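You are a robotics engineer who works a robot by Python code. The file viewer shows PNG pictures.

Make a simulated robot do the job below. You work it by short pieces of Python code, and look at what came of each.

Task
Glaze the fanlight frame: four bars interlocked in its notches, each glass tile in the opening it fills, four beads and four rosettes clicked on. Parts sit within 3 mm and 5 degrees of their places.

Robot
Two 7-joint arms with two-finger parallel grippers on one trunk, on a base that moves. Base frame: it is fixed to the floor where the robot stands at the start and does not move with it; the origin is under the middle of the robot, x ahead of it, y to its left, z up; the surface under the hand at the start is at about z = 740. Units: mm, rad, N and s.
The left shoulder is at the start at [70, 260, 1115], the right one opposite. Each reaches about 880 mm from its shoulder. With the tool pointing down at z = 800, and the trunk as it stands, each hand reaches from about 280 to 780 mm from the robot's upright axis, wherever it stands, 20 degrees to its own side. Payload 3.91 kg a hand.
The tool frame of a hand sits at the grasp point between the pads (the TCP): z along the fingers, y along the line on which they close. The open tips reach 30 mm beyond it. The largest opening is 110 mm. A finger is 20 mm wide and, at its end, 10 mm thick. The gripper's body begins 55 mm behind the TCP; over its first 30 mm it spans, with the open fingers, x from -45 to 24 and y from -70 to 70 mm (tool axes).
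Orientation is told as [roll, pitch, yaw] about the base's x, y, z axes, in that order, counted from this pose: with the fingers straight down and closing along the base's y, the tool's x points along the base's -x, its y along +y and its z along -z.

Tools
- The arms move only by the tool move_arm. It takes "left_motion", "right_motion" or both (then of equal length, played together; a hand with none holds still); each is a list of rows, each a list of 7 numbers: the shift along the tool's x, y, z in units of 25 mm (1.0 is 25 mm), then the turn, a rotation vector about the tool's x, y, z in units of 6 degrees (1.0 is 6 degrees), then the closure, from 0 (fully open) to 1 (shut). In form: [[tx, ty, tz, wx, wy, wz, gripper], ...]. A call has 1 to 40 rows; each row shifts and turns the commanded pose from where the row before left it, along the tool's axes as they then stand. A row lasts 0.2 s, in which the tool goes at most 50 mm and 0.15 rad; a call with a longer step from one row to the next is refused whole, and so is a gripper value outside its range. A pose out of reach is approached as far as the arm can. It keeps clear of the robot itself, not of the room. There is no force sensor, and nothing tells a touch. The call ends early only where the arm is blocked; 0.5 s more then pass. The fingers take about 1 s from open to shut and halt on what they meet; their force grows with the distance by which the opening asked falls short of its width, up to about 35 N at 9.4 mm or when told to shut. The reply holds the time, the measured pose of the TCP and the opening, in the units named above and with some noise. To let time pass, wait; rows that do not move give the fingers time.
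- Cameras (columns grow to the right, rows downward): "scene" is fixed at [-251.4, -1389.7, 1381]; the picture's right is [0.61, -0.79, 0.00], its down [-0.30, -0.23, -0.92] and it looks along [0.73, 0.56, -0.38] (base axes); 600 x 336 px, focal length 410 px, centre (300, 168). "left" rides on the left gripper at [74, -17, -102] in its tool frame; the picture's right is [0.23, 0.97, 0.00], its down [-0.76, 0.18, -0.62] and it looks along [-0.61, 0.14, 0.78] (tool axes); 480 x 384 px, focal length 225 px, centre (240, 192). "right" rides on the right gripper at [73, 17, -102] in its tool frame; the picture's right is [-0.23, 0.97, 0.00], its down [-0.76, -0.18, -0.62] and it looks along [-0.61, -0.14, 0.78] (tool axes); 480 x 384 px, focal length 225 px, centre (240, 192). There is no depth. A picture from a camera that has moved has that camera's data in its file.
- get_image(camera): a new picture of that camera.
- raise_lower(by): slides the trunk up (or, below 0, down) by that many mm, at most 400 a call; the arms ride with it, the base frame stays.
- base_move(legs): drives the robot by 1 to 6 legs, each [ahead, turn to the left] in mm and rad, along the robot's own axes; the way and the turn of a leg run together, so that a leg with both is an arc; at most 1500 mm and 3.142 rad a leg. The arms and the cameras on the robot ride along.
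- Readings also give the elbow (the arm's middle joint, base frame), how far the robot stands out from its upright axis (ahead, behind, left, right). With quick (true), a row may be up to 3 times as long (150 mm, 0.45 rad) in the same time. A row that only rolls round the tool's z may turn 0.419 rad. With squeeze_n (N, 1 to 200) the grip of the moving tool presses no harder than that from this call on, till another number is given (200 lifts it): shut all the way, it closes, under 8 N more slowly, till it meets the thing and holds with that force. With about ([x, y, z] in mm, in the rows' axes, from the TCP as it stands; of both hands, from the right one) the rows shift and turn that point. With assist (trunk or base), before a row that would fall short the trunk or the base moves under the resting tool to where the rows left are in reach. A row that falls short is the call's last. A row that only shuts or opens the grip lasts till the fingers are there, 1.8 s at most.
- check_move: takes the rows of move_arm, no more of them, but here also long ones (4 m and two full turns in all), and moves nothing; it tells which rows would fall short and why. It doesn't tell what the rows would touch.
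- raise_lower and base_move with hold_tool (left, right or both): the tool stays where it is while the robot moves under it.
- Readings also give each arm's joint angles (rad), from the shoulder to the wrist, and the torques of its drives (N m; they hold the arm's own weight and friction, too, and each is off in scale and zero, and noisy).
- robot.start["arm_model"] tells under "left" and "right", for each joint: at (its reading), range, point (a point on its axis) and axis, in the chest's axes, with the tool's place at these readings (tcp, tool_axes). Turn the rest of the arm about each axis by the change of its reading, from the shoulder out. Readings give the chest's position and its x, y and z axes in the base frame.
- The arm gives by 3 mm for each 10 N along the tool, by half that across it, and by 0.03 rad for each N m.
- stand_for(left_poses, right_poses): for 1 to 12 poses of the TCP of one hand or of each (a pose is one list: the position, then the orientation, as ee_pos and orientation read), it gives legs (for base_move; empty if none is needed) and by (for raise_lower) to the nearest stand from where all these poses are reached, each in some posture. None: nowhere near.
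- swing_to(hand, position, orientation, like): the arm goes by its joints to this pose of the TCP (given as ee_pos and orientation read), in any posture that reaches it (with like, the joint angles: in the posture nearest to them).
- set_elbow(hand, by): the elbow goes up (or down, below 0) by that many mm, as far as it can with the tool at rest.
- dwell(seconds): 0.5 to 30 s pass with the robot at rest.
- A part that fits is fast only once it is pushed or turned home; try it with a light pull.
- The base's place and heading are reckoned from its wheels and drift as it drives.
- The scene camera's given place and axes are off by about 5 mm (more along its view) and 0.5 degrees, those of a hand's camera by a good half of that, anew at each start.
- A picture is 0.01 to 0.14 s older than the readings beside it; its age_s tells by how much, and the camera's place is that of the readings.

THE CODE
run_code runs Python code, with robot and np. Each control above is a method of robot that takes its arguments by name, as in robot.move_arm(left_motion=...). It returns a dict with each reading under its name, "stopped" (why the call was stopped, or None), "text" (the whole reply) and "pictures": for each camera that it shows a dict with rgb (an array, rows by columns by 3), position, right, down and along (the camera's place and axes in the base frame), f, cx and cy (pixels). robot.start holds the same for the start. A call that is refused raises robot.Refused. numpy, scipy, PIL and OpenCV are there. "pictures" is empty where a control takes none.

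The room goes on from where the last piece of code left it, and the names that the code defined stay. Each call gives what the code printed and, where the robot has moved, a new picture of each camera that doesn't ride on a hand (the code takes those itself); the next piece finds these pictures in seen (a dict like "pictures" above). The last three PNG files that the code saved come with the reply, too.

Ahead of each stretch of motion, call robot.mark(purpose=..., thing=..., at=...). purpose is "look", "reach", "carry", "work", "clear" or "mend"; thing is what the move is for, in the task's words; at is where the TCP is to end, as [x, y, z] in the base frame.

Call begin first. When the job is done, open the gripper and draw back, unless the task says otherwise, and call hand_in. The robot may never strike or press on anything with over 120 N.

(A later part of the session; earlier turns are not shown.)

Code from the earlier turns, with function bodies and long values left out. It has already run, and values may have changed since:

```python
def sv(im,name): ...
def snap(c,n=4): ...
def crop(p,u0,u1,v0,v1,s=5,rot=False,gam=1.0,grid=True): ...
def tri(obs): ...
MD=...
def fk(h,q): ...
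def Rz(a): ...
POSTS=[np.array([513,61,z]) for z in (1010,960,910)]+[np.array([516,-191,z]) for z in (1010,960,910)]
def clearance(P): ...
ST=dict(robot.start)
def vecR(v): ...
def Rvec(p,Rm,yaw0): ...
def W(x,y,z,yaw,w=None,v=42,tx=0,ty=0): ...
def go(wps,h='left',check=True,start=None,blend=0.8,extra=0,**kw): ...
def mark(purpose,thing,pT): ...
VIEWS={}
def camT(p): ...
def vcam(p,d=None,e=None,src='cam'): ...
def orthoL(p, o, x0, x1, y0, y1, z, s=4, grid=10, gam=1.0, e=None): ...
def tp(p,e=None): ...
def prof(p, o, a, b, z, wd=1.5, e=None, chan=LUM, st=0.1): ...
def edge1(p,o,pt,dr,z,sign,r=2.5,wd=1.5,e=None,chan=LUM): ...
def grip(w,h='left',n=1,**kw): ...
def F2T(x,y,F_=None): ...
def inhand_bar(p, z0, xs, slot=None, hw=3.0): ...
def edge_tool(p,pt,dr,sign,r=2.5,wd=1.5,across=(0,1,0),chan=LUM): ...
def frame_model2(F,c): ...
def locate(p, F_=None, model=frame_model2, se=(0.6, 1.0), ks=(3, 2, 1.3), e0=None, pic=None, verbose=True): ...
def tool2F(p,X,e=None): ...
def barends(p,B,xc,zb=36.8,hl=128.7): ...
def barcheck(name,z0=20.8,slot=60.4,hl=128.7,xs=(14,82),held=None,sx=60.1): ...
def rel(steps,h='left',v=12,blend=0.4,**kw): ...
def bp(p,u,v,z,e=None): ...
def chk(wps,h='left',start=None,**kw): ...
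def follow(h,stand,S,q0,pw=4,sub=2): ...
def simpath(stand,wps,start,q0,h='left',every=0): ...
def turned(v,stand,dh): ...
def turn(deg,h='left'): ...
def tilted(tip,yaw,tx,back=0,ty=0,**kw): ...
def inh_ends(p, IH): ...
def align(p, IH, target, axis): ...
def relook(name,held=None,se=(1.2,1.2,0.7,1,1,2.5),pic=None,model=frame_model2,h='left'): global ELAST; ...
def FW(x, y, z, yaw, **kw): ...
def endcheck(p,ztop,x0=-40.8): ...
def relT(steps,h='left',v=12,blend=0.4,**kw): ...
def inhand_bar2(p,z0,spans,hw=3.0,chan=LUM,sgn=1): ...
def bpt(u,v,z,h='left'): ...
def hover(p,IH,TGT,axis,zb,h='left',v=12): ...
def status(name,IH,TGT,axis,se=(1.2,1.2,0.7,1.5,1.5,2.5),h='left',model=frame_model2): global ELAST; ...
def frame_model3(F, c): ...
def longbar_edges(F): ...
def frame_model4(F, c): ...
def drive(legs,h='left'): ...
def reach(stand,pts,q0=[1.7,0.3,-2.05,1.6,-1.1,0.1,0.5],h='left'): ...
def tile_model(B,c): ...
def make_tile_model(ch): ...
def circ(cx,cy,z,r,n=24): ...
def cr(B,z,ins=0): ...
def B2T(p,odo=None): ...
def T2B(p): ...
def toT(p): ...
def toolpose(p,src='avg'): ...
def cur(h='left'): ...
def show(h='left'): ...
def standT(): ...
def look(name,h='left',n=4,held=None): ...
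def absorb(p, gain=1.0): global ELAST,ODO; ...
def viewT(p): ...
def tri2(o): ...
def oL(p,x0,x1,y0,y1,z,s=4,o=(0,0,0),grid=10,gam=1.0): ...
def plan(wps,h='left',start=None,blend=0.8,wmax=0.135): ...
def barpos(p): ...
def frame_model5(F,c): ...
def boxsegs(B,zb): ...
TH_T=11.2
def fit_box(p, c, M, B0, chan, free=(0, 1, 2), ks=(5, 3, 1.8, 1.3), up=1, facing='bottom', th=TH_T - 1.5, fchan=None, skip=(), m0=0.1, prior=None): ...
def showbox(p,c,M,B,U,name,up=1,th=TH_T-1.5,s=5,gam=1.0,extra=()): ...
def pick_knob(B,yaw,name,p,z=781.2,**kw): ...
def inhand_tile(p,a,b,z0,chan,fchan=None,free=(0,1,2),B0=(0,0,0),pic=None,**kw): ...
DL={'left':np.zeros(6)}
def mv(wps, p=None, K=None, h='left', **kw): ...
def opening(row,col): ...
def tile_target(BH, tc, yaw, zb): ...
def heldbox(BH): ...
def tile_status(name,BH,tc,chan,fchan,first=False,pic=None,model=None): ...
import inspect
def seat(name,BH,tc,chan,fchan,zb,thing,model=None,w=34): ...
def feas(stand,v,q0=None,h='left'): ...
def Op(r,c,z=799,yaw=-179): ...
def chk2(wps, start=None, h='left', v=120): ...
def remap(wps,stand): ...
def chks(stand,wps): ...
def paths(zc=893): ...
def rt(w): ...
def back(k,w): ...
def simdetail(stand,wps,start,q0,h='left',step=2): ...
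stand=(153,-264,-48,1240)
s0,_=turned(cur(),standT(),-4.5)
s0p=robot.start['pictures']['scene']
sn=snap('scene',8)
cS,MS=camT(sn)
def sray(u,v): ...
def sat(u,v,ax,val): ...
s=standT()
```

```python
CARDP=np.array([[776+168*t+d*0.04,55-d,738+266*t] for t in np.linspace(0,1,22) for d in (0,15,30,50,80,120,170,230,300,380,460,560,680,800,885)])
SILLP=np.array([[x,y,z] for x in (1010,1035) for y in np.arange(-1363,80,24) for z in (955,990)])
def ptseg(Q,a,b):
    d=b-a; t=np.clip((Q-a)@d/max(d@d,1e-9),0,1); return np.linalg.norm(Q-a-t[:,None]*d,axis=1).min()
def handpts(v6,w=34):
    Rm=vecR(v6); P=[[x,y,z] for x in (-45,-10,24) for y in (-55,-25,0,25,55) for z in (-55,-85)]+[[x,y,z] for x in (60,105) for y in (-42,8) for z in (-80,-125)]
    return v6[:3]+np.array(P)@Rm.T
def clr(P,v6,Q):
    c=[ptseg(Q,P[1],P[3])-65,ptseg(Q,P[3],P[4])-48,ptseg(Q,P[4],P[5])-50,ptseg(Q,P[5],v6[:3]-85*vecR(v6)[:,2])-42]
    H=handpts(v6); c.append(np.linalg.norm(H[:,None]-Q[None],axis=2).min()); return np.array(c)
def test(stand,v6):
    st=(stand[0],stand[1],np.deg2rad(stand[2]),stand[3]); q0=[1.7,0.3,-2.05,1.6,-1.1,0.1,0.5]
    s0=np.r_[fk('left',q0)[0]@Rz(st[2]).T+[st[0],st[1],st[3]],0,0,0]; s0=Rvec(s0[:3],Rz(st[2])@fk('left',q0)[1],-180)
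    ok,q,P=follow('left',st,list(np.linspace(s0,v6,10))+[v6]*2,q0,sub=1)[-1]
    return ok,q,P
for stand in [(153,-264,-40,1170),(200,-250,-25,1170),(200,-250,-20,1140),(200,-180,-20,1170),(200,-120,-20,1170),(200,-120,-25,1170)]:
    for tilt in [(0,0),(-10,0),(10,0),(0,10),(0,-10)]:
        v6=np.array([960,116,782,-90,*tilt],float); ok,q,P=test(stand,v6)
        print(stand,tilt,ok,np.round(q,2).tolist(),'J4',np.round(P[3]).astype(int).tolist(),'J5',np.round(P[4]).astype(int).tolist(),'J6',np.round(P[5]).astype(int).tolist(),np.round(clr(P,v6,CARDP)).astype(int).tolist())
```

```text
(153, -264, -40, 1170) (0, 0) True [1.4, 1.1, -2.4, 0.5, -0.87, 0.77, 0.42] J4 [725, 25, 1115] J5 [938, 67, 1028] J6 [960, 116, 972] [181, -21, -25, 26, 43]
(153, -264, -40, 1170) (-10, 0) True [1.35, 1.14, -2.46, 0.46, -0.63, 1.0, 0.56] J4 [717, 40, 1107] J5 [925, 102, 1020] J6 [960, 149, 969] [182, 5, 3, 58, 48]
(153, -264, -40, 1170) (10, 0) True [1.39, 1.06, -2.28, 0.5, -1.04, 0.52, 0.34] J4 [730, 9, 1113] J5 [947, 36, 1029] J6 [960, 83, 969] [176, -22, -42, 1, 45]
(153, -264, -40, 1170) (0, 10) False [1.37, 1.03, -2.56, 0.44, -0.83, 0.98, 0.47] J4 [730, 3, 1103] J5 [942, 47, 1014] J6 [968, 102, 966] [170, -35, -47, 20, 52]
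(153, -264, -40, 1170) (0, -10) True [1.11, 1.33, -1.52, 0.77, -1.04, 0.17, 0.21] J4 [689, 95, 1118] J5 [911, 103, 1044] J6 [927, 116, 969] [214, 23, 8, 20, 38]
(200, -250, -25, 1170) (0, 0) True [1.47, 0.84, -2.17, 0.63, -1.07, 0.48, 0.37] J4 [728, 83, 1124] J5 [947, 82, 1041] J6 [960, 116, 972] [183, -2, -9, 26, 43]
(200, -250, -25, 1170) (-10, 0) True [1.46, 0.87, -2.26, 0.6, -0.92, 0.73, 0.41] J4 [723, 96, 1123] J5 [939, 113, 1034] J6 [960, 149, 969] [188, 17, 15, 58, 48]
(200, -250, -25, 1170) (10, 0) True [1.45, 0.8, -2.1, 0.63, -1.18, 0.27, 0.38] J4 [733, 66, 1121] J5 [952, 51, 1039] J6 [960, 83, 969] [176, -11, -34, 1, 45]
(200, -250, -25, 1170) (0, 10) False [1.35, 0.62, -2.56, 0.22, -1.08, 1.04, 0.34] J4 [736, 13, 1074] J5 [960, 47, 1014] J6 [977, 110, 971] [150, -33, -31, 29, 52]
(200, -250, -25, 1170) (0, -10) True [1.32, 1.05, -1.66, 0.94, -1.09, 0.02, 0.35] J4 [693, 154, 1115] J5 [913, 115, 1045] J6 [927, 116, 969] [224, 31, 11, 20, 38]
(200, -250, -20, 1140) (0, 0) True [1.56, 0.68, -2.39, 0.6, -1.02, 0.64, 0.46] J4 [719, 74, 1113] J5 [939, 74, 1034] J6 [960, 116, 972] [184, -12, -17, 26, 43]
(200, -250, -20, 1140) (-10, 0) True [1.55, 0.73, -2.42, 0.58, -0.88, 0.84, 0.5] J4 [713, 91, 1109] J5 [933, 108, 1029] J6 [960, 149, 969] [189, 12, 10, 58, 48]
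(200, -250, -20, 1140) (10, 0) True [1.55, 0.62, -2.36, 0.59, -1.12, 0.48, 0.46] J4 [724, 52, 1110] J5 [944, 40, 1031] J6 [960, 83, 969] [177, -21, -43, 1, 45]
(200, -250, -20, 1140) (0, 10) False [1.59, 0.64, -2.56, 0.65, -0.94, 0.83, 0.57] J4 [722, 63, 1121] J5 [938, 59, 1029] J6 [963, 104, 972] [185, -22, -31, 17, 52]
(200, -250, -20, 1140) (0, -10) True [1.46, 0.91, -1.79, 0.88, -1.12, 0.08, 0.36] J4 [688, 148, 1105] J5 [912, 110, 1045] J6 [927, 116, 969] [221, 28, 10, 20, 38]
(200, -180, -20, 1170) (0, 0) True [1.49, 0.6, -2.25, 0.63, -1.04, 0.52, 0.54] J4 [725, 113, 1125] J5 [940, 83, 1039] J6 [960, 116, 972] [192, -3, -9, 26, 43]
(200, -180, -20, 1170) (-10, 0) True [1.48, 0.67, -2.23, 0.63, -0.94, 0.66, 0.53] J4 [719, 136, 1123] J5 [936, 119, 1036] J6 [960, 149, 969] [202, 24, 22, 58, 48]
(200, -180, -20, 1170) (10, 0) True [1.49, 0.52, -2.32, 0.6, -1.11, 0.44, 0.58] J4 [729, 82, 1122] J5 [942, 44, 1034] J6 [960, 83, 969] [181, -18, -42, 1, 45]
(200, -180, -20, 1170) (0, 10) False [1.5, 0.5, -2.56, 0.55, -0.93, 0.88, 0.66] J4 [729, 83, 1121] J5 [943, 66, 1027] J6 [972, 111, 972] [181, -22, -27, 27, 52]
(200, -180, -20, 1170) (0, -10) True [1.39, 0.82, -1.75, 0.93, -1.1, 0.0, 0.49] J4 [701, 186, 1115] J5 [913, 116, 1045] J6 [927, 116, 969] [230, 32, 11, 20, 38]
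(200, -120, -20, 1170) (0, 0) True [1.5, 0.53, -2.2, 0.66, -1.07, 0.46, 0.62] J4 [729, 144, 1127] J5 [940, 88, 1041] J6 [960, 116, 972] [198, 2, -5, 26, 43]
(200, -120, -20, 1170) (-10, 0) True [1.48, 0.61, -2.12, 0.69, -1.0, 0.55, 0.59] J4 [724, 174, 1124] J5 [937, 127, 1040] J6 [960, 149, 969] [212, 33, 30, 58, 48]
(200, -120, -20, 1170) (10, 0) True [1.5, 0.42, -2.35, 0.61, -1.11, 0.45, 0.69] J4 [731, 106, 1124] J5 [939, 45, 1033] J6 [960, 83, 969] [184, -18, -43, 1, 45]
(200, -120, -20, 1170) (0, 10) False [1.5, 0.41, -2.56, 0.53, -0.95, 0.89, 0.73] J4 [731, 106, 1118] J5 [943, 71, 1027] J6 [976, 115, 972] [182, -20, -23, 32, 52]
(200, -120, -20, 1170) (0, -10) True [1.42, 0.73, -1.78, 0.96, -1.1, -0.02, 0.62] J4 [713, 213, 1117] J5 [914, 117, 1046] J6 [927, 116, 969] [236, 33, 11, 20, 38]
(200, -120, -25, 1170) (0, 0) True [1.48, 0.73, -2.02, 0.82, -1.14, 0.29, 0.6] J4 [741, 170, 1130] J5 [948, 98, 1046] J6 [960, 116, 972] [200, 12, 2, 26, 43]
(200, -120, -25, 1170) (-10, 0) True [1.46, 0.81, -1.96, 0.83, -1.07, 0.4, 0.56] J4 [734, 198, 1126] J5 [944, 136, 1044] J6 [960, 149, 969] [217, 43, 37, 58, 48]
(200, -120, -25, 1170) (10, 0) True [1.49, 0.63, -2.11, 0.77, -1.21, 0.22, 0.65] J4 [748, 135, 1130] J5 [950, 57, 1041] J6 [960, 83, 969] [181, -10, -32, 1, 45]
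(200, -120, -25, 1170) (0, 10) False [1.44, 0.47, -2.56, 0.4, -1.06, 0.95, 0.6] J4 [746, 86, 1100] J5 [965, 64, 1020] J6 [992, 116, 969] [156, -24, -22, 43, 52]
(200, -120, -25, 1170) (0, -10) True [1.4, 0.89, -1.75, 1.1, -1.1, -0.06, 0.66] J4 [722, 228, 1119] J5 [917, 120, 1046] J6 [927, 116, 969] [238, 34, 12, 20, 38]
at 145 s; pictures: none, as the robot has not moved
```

```python
a=cur()
wps=[W(a[0],a[1],a[2]+32,a[3],v=22),W(628,-555,888,-185)]
mv(wps)
mark('reach','red glass tile',[613,103,782])
turn(31.5)
wps=[W(695,-60,890,-145),W(640,70,885,-134),W(613,103,860,-132),W(613,103,818,-132,v=25)]
print(chk(wps)); simdetail((*standT()[:2],np.rad2deg(standT()[2]),standT()[3]),wps,cur(),ST['left_joint angles'])
p=look('t1'); sv(crop(p,0,480,0,300,2.5),'a.png')
```

```text
rows 6 err [-0.58, -0.53, 1.6, 0.19, 0.42, 0.25]
left t 146.9 T [ 627.42 -555.53  889.6  -184.81    0.42    0.25] w 34.1 q [1.77, 0.209, -1.998, 1.571, -1.187, 0.199, 0.463] elb [ 687. -341. 1234.] chest 1174.3
turned 31.46 stand [ 151.8 -262. ] -12.0
left t 149.0 T [ 711.4  -266.82  890.1  -153.41    0.18    0.28] w 34.1 q [1.77, 0.209, -1.997, 1.569, -1.189, 0.201, 0.461] elb [ 650.  -51. 1237.] chest 1174.9
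(14, 'every row is in reach')
0 True [711, -267, 890, -153] [1.82, 0.18, -2.1, 1.57, -1.09, 0.25, 0.49] elb [644, -60, 1252] [153. 445.]
2 True [709, -235, 890, -152] [1.83, 0.26, -2.11, 1.66, -1.09, 0.22, 0.51] elb [645, -29, 1255] [141. 414.]
4 True [703, -155, 890, -149] [1.85, 0.46, -2.12, 1.82, -1.11, 0.14, 0.5] elb [638, 50, 1256] [133. 335.]
6 True [695, -74, 890, -145] [1.86, 0.68, -2.13, 1.92, -1.15, 0.09, 0.44] elb [615, 127, 1249] [139. 258.]
8 True [669, 2, 888, -140] [1.87, 0.9, -2.12, 2.04, -1.21, 0.03, 0.43] elb [575, 202, 1235] [109. 183.]
10 True [635, 74, 879, -134] [1.83, 1.14, -2.06, 2.11, -1.3, -0.03, 0.38] elb [519, 267, 1208] [ 65. 118.]
12 True [613, 103, 837, -132] [1.61, 1.25, -1.91, 2.1, -1.3, -0.14, 0.3] elb [491, 290, 1170] [51. 95.]
14 True [613, 103, 818, -132] [1.51, 1.25, -1.87, 2.07, -1.27, -0.18, 0.28] elb [492, 289, 1157] [51. 96.]
at 149 s; pictures: scene, a.png
```

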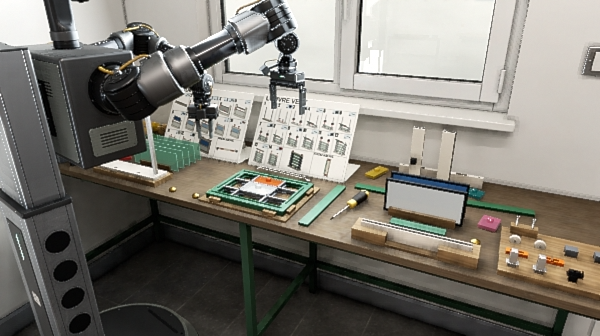

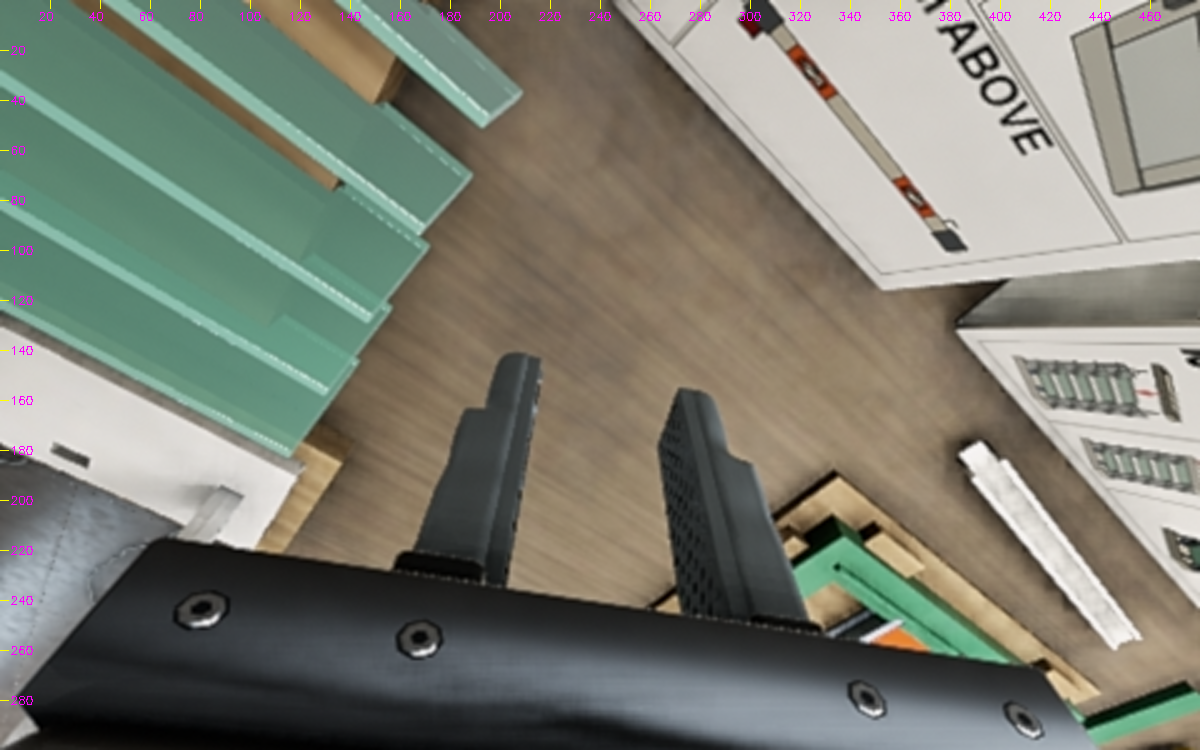

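```python
POSTP=np.array([[x,y,z] for (x,y) in ((513,61),(516,-191)) for z in np.arange(760,1014,11)])
def clrpath(wps,start=None,q0=None,stand=None,Qs=None,step=1,verbose=True):
    st=standT() if stand is None else (stand[0],stand[1],np.deg2rad(stand[2]),stand[3])
    rows,S=plan(wps,'left',start); o=follow('left',st,S,ST['left_joint angles'] if q0 is None else q0)
    Qs={'post':POSTP,'card':CARDP,'sill':SILLP} if Qs is None else Qs
    out={k:np.min([clr(x[2],s[:6],Q) for x,s in zip(o,S)],0) for k,Q in Qs.items()}
    m=MD['left']; mg=np.min([np.minimum(x[1]-m['rg'][:,0],m['rg'][:,1]-x[1]) for x in o],0)
    if verbose:
        print('bad',[i for i,x in enumerate(o) if not x[0]],'maxq2',round(max(x[1][1] for x in o),2),'margin',np.round(mg,2).tolist(),'wall',round(min(clearance(x[2])[1] for x in o)))
        print('  ',{k:np.round(v).astype(int).tolist() for k,v in out.items()},'end q',np.round(o[-1][1],2).tolist(),'P',np.round(o[-1][2][3:6]).astype(int).tolist())
    return o
o=clrpath(wps+[W(613,103,782,-132)])
sv(crop(snap('scene'),100,330,0,200,5,rot=False),'a.png')
```

```text
bad [] maxq2 1.25 margin [1.09, 0.58, 0.44, 0.39, 0.14, 1.76, 2.49] wall 95
   {'post': [136, 82, 59, 66, 52], 'card': [328, 248, 198, 150, 107], 'sill': [385, 309, 261, 256, 201]} end q [1.36, 1.22, -1.8, 2.01, -1.21, -0.24, 0.22] P [[494, 285, 1135], [628, 114, 1047], [613, 103, 972]]
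at 149 s; pictures: a.png
```

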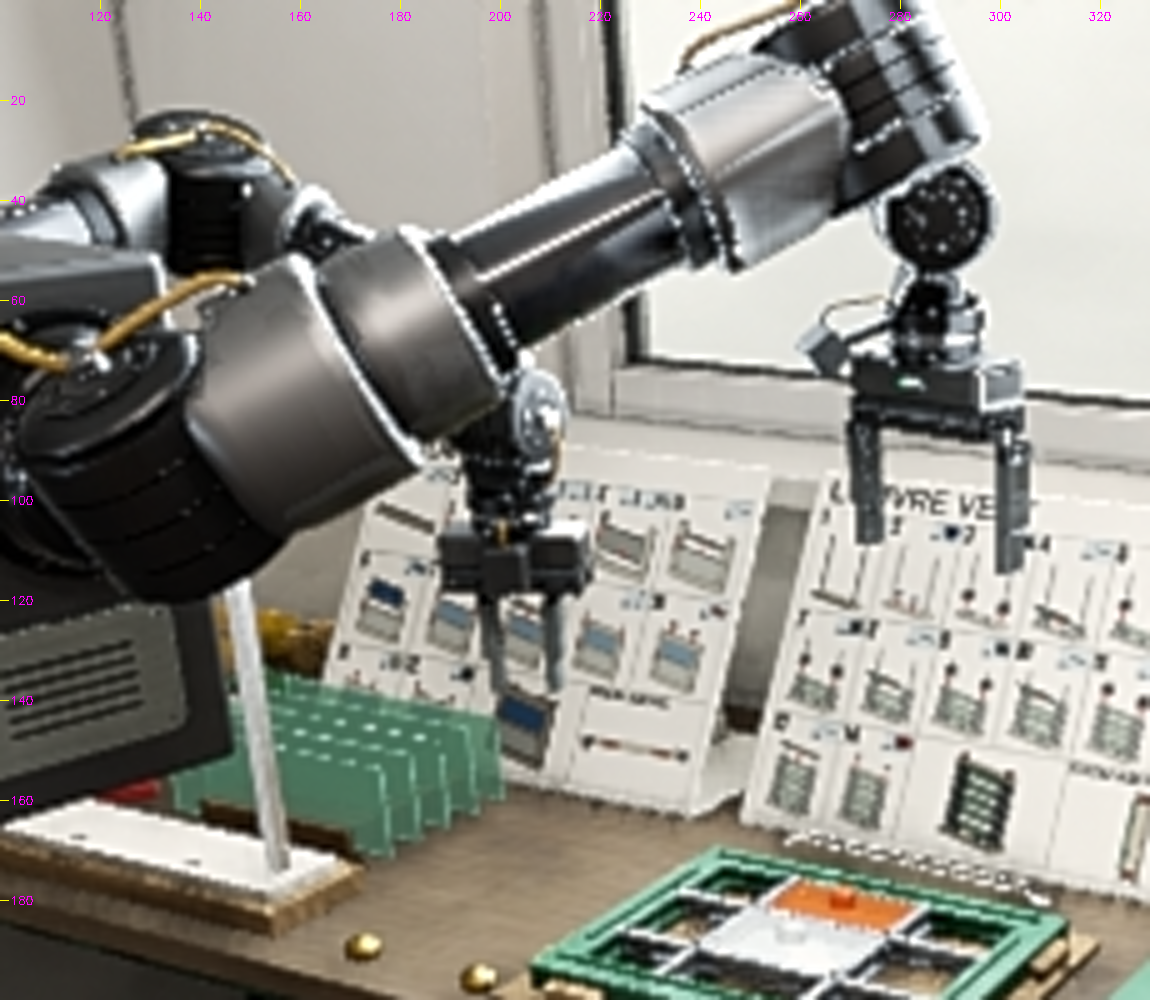

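```python
mv(wps,extra=1)
p=look('r1h'); c,M=vcam(p,None,None,'avg')
chR=np.array([1,-1.3,0.])
sv(crop(p,0,480,0,300,2.5),'b.png')
sv(oL(p,550,680,40,170,749.3,s=6,grid=10,gam=0.8),'a.png')
```

```text
rows 15 err [-3.11, -0.56, 2.9, -0.27, 0.43, 0.3]
left t 152.2 T [ 609.89  102.44  820.9  -132.27    0.43    0.3 ] w 34.1 q [1.78, 1.215, -2.206, 2.105, -1.161, -0.154, 0.311] elb [ 500.  283. 1186.] chest 1172.1
at 152 s; pictures: scene, b.png, a.png
```

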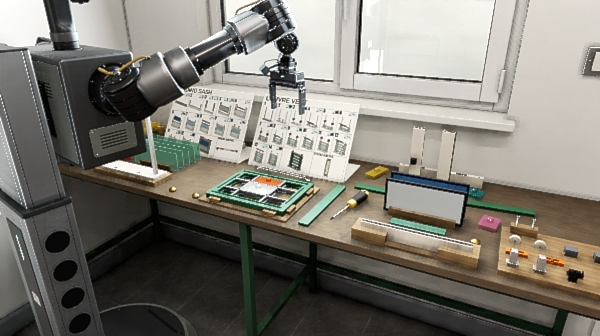

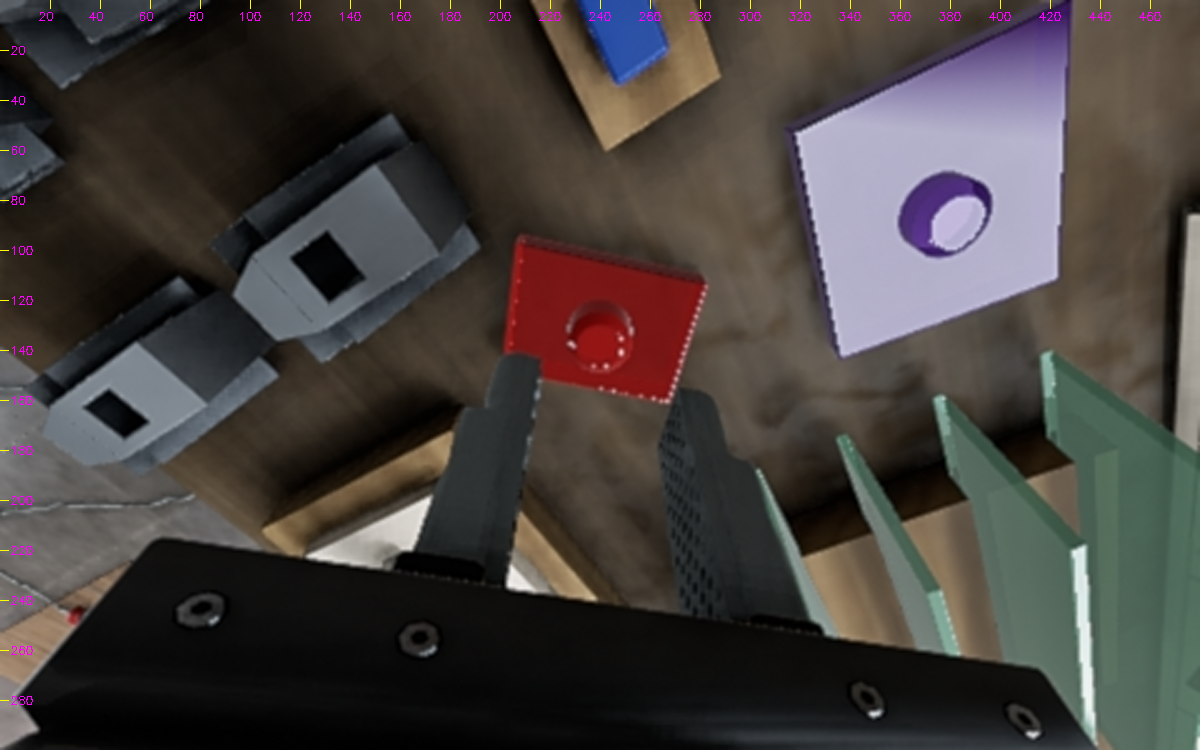

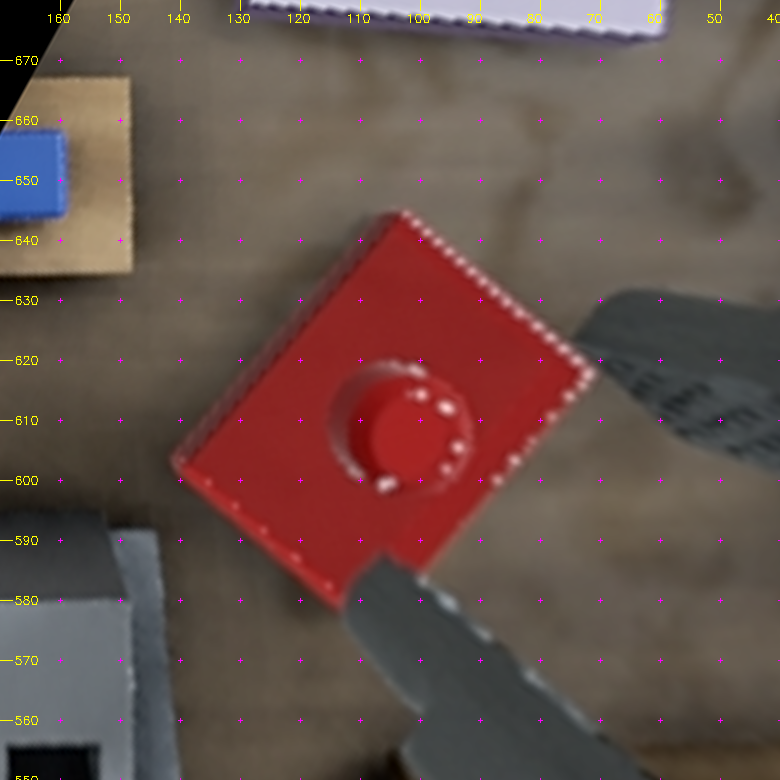

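```python
chR=np.array([1,-0.6,0.]); fR=np.array([1,-1,0.])
B,U=fit_box(p,c,M,[610,105,48.5,749.3,20.8,28.9],chR,free=(0,1,2,4,5),ks=(2.5,1.8,1.3),fchan=fR)
showbox(p,c,M,B,U,'a.png',extra=circ(B[0],B[1],760.3,10)+circ(B[0],B[1],749.3,10)); print(tp(p))
Bp,U=fit_box(p,c,M,[709,93,-4,749.3,32.2,35.2],np.array([0,0,1.]),free=(0,1,2,4,5),ks=(5,2.5,1.8,1.3),facing='top')
showbox(p,c,M,Bp,U,'b.png')
```

```text
box [609.59 105.53  49.33 749.3   21.19  29.09] [(13, -0.03, 0.06, ''), (30, -0.01, 0.11, 'F'), (14, -0.02, 0.06, ''), (19, 0.05, 0.14, '')]
[ 609.59  102.69  821.64 -132.27    0.46    0.32]
box [708.05  91.34  -4.67 749.3   31.34  34.45] [(36, -0.0, 0.08, ''), (44, 0.01, 0.24, ''), (48, -0.0, 0.1, 'F'), (36, 0.03, 0.1, 'F')]
at 152 s; pictures: a.png, b.png
```

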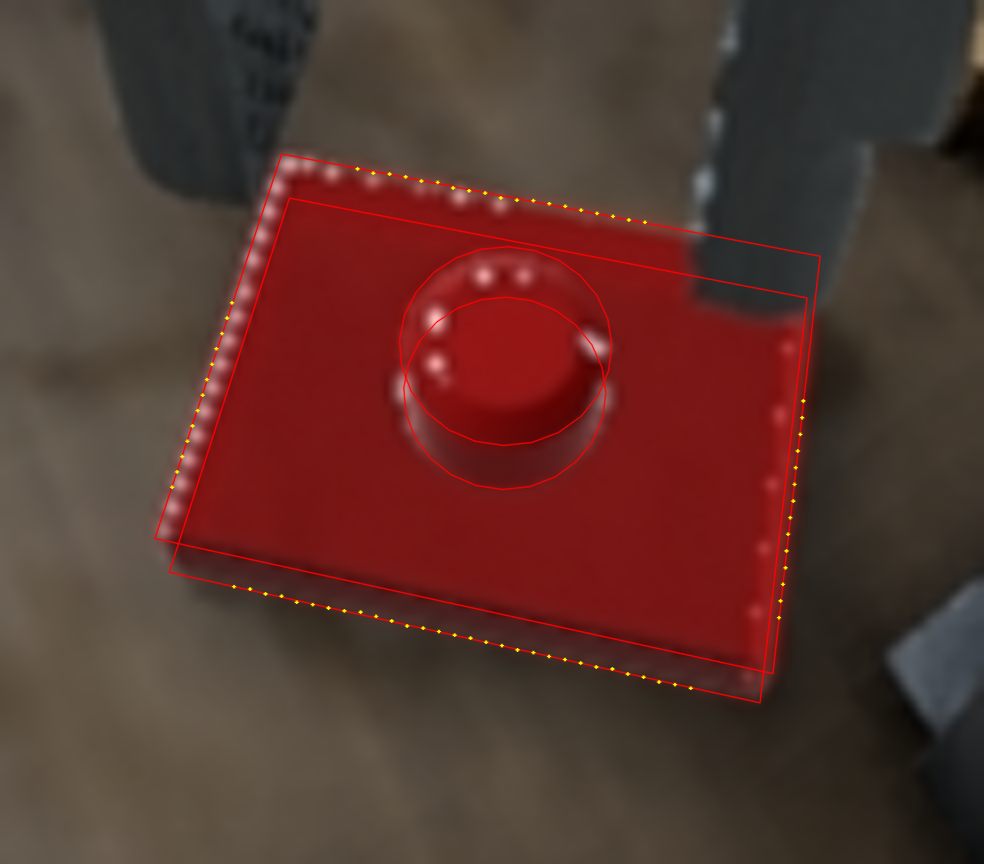

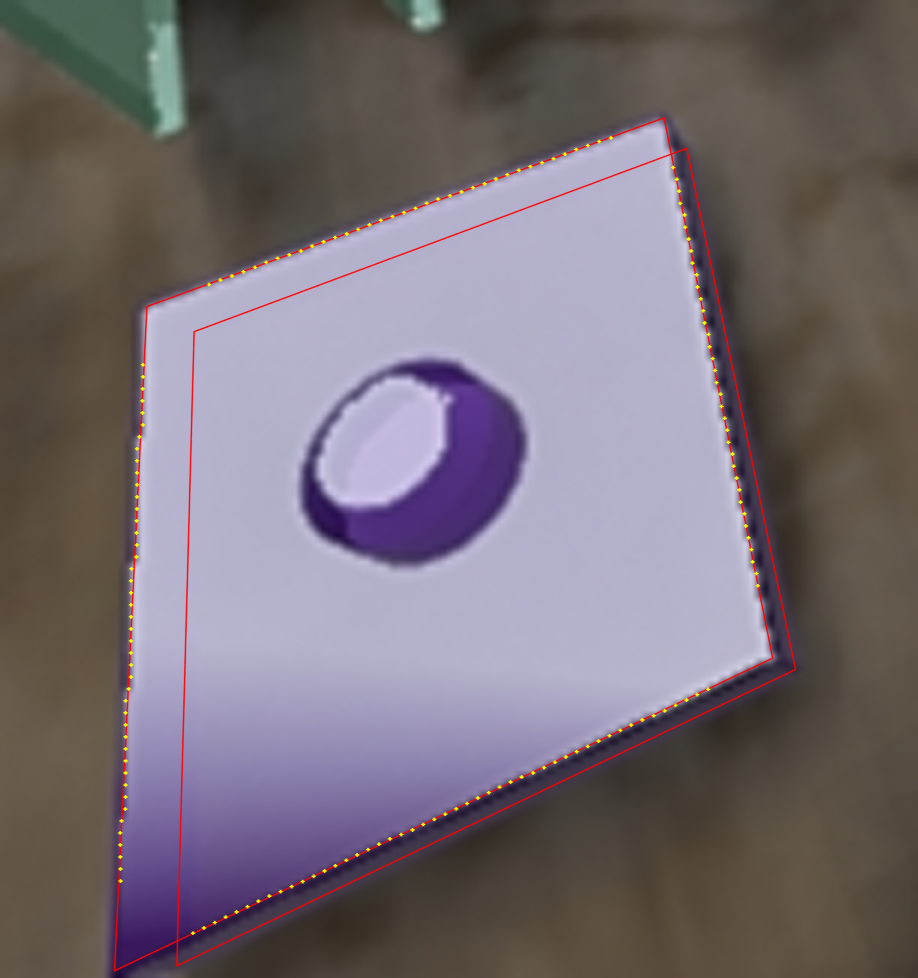

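```python
BR=B.copy(); BPU=Bp.copy(); print(DL)
def down_knob(B,yaw,name,p,z=782.6,tilt=(0,0)):
    a=tp(p)+DL['left']*[1,1,1,0.5,0.5,0.5]
    go([W(B[0],B[1],z+16,yaw,v=18,tx=tilt[0],ty=tilt[1]),W(B[0],B[1],z,yaw,v=12,tx=tilt[0],ty=tilt[1])],start=a,blend=0.5,check=False,extra=0)
    q=look(name); t=tp(q); print('tool',t); return q
mark('reach','red glass tile',[B[0],B[1],782])
q=down_knob(B,B[2]-180,'r2h',p)
BH=inhand_tile(q,20.95,28.9,tp(q)[2]-749.3,chR,fR,free=(0,1,2,3),ks=(5,3,1.8,1.3),pic='a.png')
```

```text
{'left': array([ 2.18,  0.39, -2.03,  0.19, -0.3 , -0.21])}
rows 4 err [-1.55, -0.16, 2.6, 0.24, -0.06, 0.2]
left t 153.3 T [ 608.04  105.37  785.2  -130.43   -0.06    0.2 ] w 34.1 q [1.672, 1.201, -2.217, 2.042, -1.058, -0.204, 0.283] elb [ 505.  277. 1170.] chest 1172.1
tool [ 608.54  105.61  786.13 -130.37   -0.03    0.21]
box [-7.2  -0.62  0.22 47.42 20.95 28.9 ] [(2, -0.0, 0.1, ''), (32, -0.02, 0.06, 'F'), None, (20, -0.02, 0.1, '')]
at 153 s; pictures: scene, a.png
```

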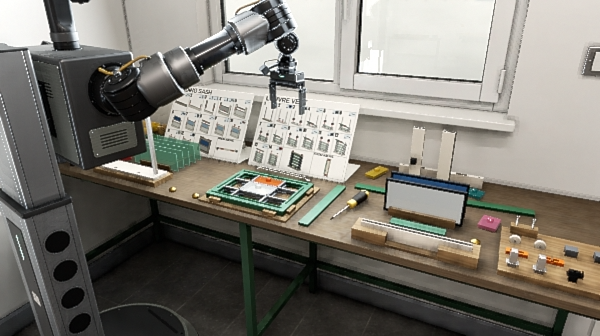

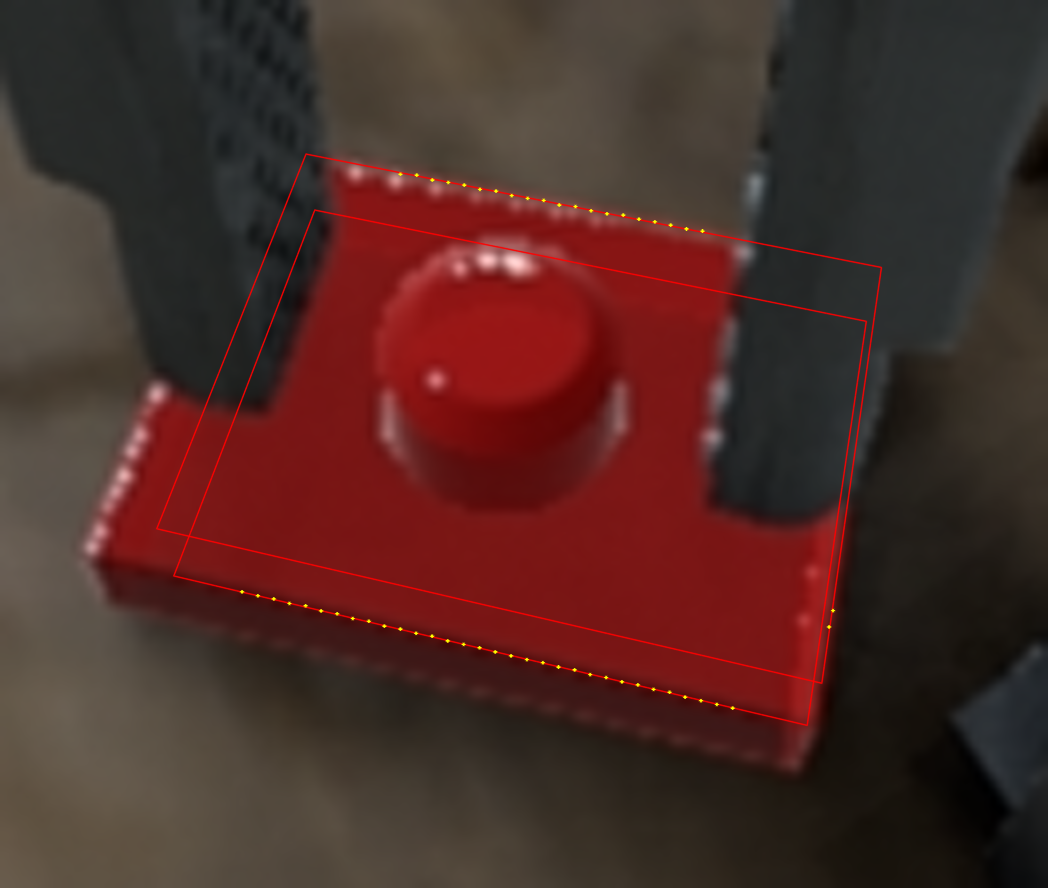

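```python
BH=inhand_tile(q,20.95,28.9,36.8,chR,fR,free=(0,1,2,3),B0=(0.6,0.8,0),ks=(2.5,1.8,1.3))
rel([(0.8,0,-3.7,0)],v=8); grip(0)
q=look('r3h'); print(tp(q))
BH=inhand_tile(q,20.95,28.9,tp(q)[2]-749.3,chR,fR,free=(0,1,2,3),B0=(0.3,0.2,0.2),ks=(2.5,1.8,1.3),pic='a.png')
```

```text
box [ 1.56  0.27  0.45 34.97 20.95 28.9 ] [(4, 0.04, 0.07, ''), (35, -0.01, 0.1, 'F'), (3, 0.1, 0.09, ''), (19, -0.05, 0.12, '')]
rows 2 err [-0.41, -0.6, 0.4, 0.0, -0.06, 0.2]
left t 153.9 T [ 608.43  104.78  781.9  -130.43   -0.06    0.2 ] w 34.1 q [1.662, 1.197, -2.217, 2.037, -1.047, -0.209, 0.278] elb [ 505.  277. 1166.] chest 1172.1
left t 154.7 T [ 608.82  104.7   782.1  -130.43   -0.09    0.16] w 18.7 q [1.662, 1.199, -2.217, 2.037, -1.045, -0.209, 0.278] elb [ 506.  283. 1170.] chest 1172.1
[ 608.17  104.56  782.57 -130.46   -0.07    0.1 ]
box [ 1.26  0.07  0.4  31.83 20.95 28.9 ] [(11, 0.03, 0.08, ''), (36, -0.02, 0.09, 'F'), (7, 0.04, 0.08, ''), (7, -0.04, 0.09, '')]
at 155 s; pictures: scene, a.png
```

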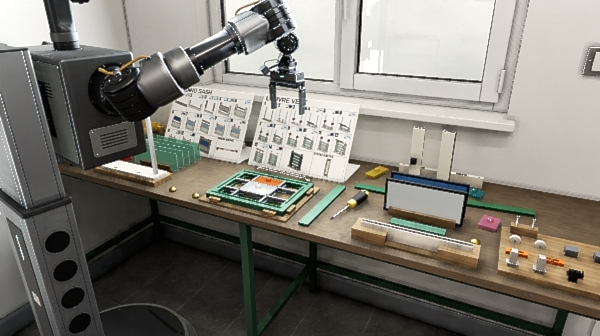

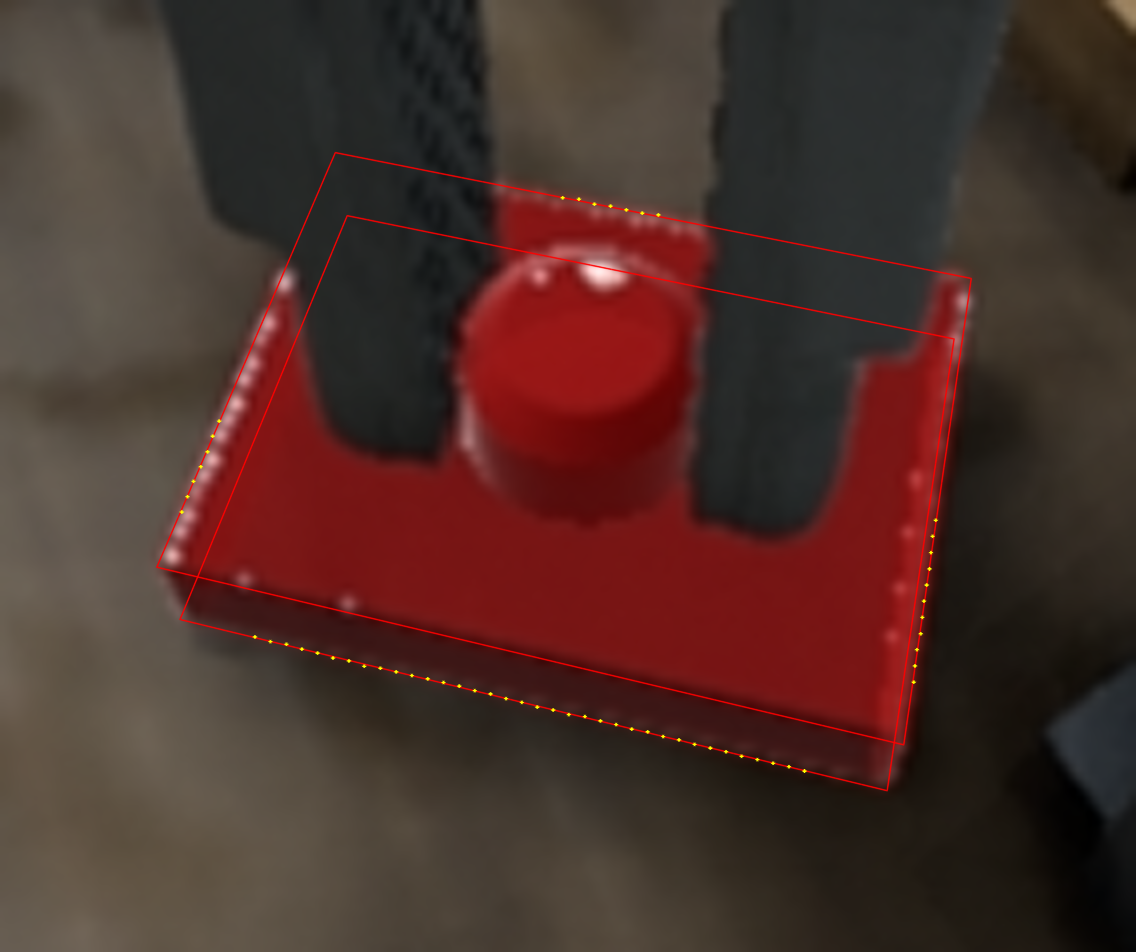

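```python
BH=inhand_tile(q,21.0,28.95,32.5,chR,fR,free=(0,1,2),B0=BH[:3],ks=(1.8,1.3))
tc=opening('near','left'); t=tile_target(BH,tc,-180,790); print(t)
pre,_=turned(np.r_[t,0,0],standT(),12.5); print(pre)
a=cur(); DL['left']=np.array([1.5,0.3,-2.0,0,0,0.])
wps=[W(a[0],a[1],a[2]+40,a[3],v=22),W(a[0]+8,a[1]-3,880,a[3]),W(680,-20,895,-143),W(675,-230,895,-155),W(600,-370,870,-163),W(*pre[:4])]
print(chk(wps)); o=clrpath(wps)
rows,S=plan(wps); print(np.round(S[:,:4]).astype(int).tolist())
```

```text
box [ 0.96  0.12  0.43 32.5  21.   28.95] [(10, -0.08, 0.09, ''), (36, -0.03, 0.08, 'F'), (7, -0.17, 0.08, ''), (7, -0.17, 0.08, '')]
[ 508.77 -514.21  833.7  -178.79]
[ 554.91 -430.98  833.7  -166.29    0.      0.  ]
(20, 'every row is in reach')
bad [] maxq2 1.26 margin [1.07, 0.13, 0.44, 0.38, 0.12, 1.77, 2.3] wall 93
   {'post': [117, 80, 56, 63, 50], 'card': [334, 252, 221, 173, 134], 'sill': [391, 331, 295, 289, 238]} end q [1.69, -0.27, -2.01, 1.54, -1.1, 0.13, 0.69] P [[596, -221, 1201], [546, -427, 1101], [555, -431, 1024]]
[[609, 105, 782, -130], [609, 105, 784, -130], [609, 105, 799, -130], [610, 104, 824, -130], [615, 101, 859, -131], [627, 81, 881, -133], [646, 46, 887, -136], [665, 9, 891, -140], [678, -29, 894, -143], [679, -70, 895, -146], [678, -111, 895, -148], [677, -152, 895, -151], [676, -194, 895, -153], [670, -234, 893, -155], [653, -271, 888, -157], [634, -307, 881, -159], [615, -343, 875, -161], [594, -377, 865, -163], [573, -407, 848, -165], [557, -428, 836, -166], [555, -431, 834, -166]]
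at 155 s; pictures: scene
```

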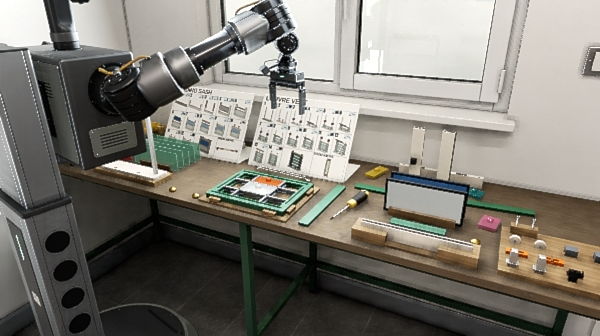

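```python
mark('carry','red glass tile',tile_target(BH,tc,-180,754.7))
mv(wps)
turn(-12.5)
p,ce,ang,Cn=tile_status('r4h',BH,tc,chR,fR,first=True,pic='a.png')
BH2=inhand_tile(p,21.0,28.95,32.5,chR,fR,free=(0,1,2,3),B0=BH[:3],ks=(2,1.3),pic='b.png')
```

```text
rows 20 err [0.28, 0.43, -1.0, -0.12, 0.02, 0.18]
left t 159.2 T [ 555.18 -430.54  832.7  -166.41    0.02    0.18] w 18.7 q [1.639, -0.244, -1.955, 1.532, -1.173, 0.08, 0.661] elb [ 600. -217. 1188.] chest 1175.2
turned -12.72 stand [ 155.7 -264.3] -24.72
left t 161.0 T [ 511.44 -512.83  833.6  -178.56   -0.11   -0.06] w 18.7 q [1.639, -0.244, -1.955, 1.531, -1.173, 0.082, 0.66] elb [ 600. -314. 1188.] chest 1175.1
locate e [ 0.1  -1.21 -0.06  0.63 -0.06 -1.62] sd [0.25 0.11 0.2  0.85 0.98 1.38] n 199 med|r| 0.08
locate e [ 0.07 -1.41 -0.07  1.29  0.74  0.35] sd [0.08 0.06 0.11 0.61 0.83 0.48] n 576 med|r| 0.16
r4h off [2.55 0.03] ang 0.20 corner z [790.46 790.45 790.45 790.47] w 18.7
box [ 0.36  0.15 -0.07 33.2  21.   28.95] [(10, -0.05, 0.09, ''), (36, 0.03, 0.13, 'F'), (7, -0.25, 0.4, ''), (7, 0.13, 0.08, '')]
at 161 s; pictures: scene, a.png, b.png
```

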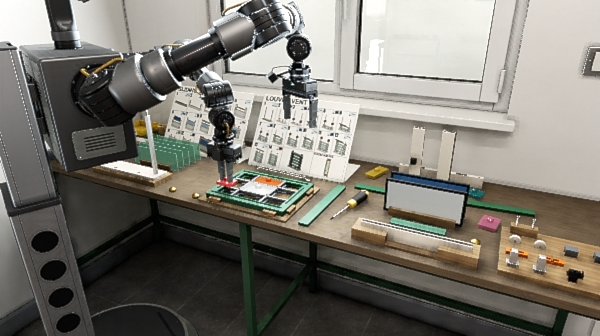

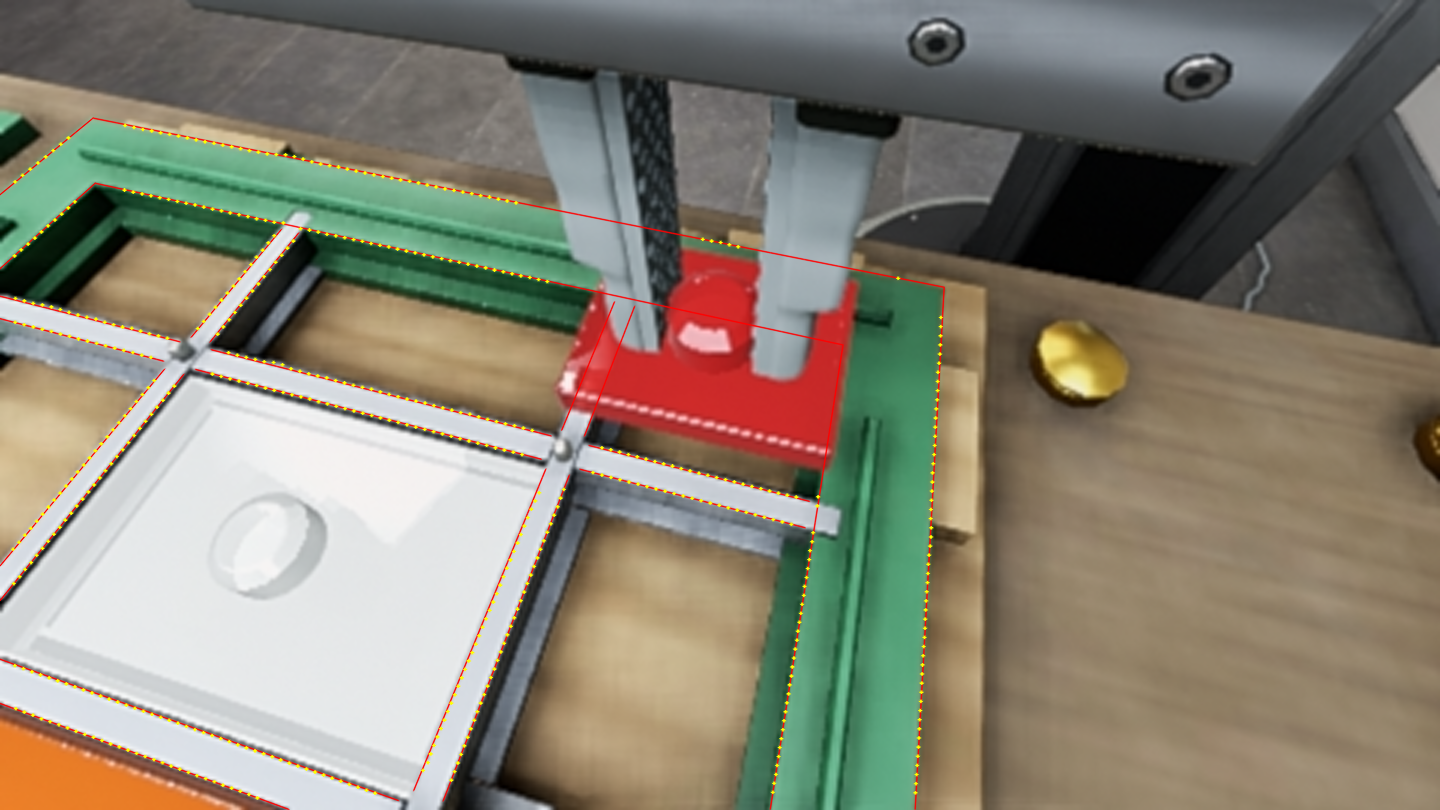

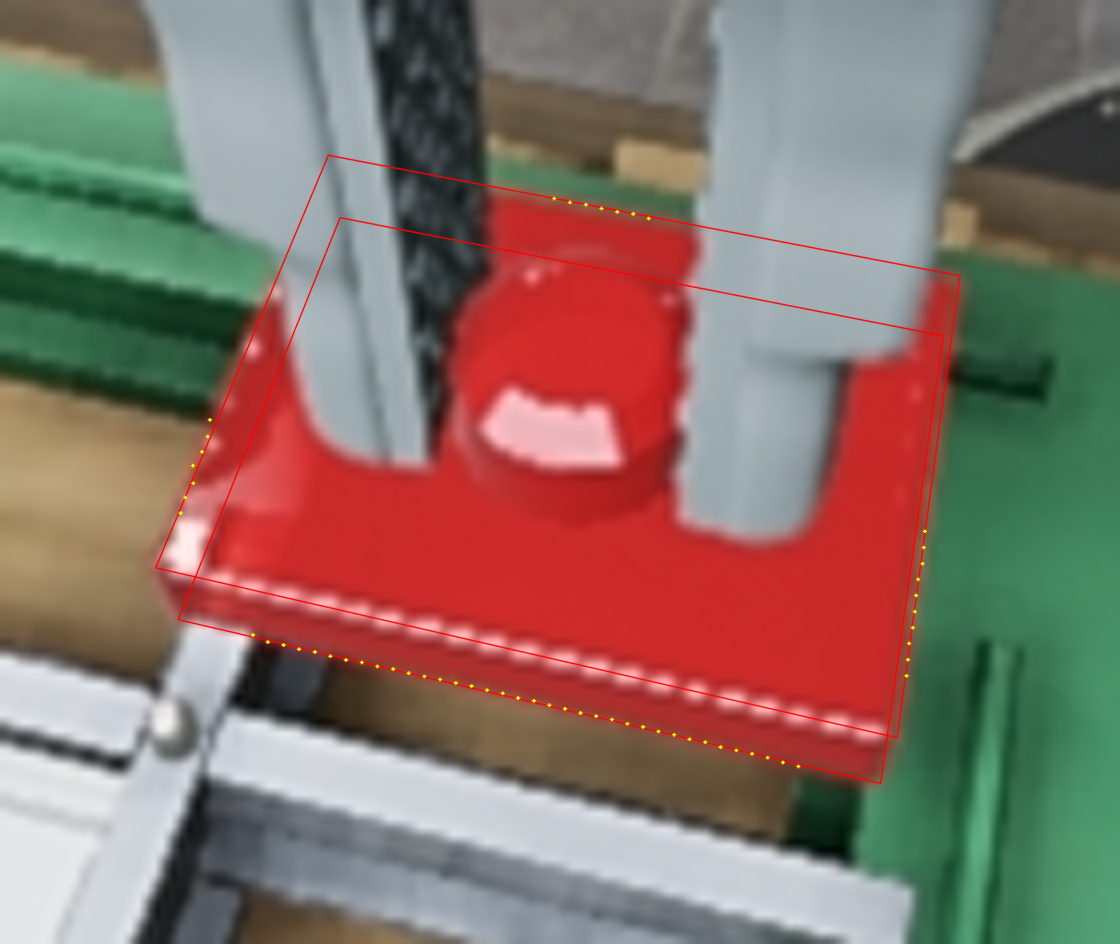

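```python
BH=(BH+BH2)/2
def status_from(p,BH,tc):
    Cn=tool2F(p,cr(BH,BH[3]+TH_T)); ce=Cn.mean(0); d=Cn[3]-Cn[0]; ang=(np.rad2deg(np.arctan2(d[1],d[0]))+45)%90-45
    print('off',ce[:2]-tc,'ang %.2f'%ang,'z',Cn[:,2]); return ce,ang,Cn
def step_to(ce,ang,tc,zb,k=1.0,v=9):
    d=(tc-ce[:2])*k; dz=zb-ce[2]
    rel([(d[0],d[1],dz*0.5,-ang*k),(d[0],d[1],dz,-ang*k)],v=v,extra=1)
ce,ang,Cn=status_from(p,BH,tc); absorb(p)
step_to(ce,ang,tc,772.5,v=12)
p,ce,ang,Cn=tile_status('r5h',BH,tc,chR,fR,pic='a.png')
```

```text
off [2.25 0.01] ang 0.44 z [790.11 790.1  790.1  790.11]
rows 4 err [-0.44, -0.12, 1.91, -0.01, -0.12, 0.06]
left t 162.1 T [ 508.83 -514.4   817.9  -179.     -0.12    0.06] w 18.7 q [1.606, -0.255, -1.977, 1.51, -1.157, 0.058, 0.644] elb [ 597. -319. 1177.] chest 1175.2
locate e [-0.91 -0.07 -0.33  2.56  1.11 -1.58] sd [0.09 0.06 0.11 0.79 1.09 0.53] n 500 med|r| 0.15
r5h off [-0.89 -0.08] ang -0.05 corner z [773.09 772.99 772.95 773.05] w 18.7
at 162 s; pictures: scene, a.png
```

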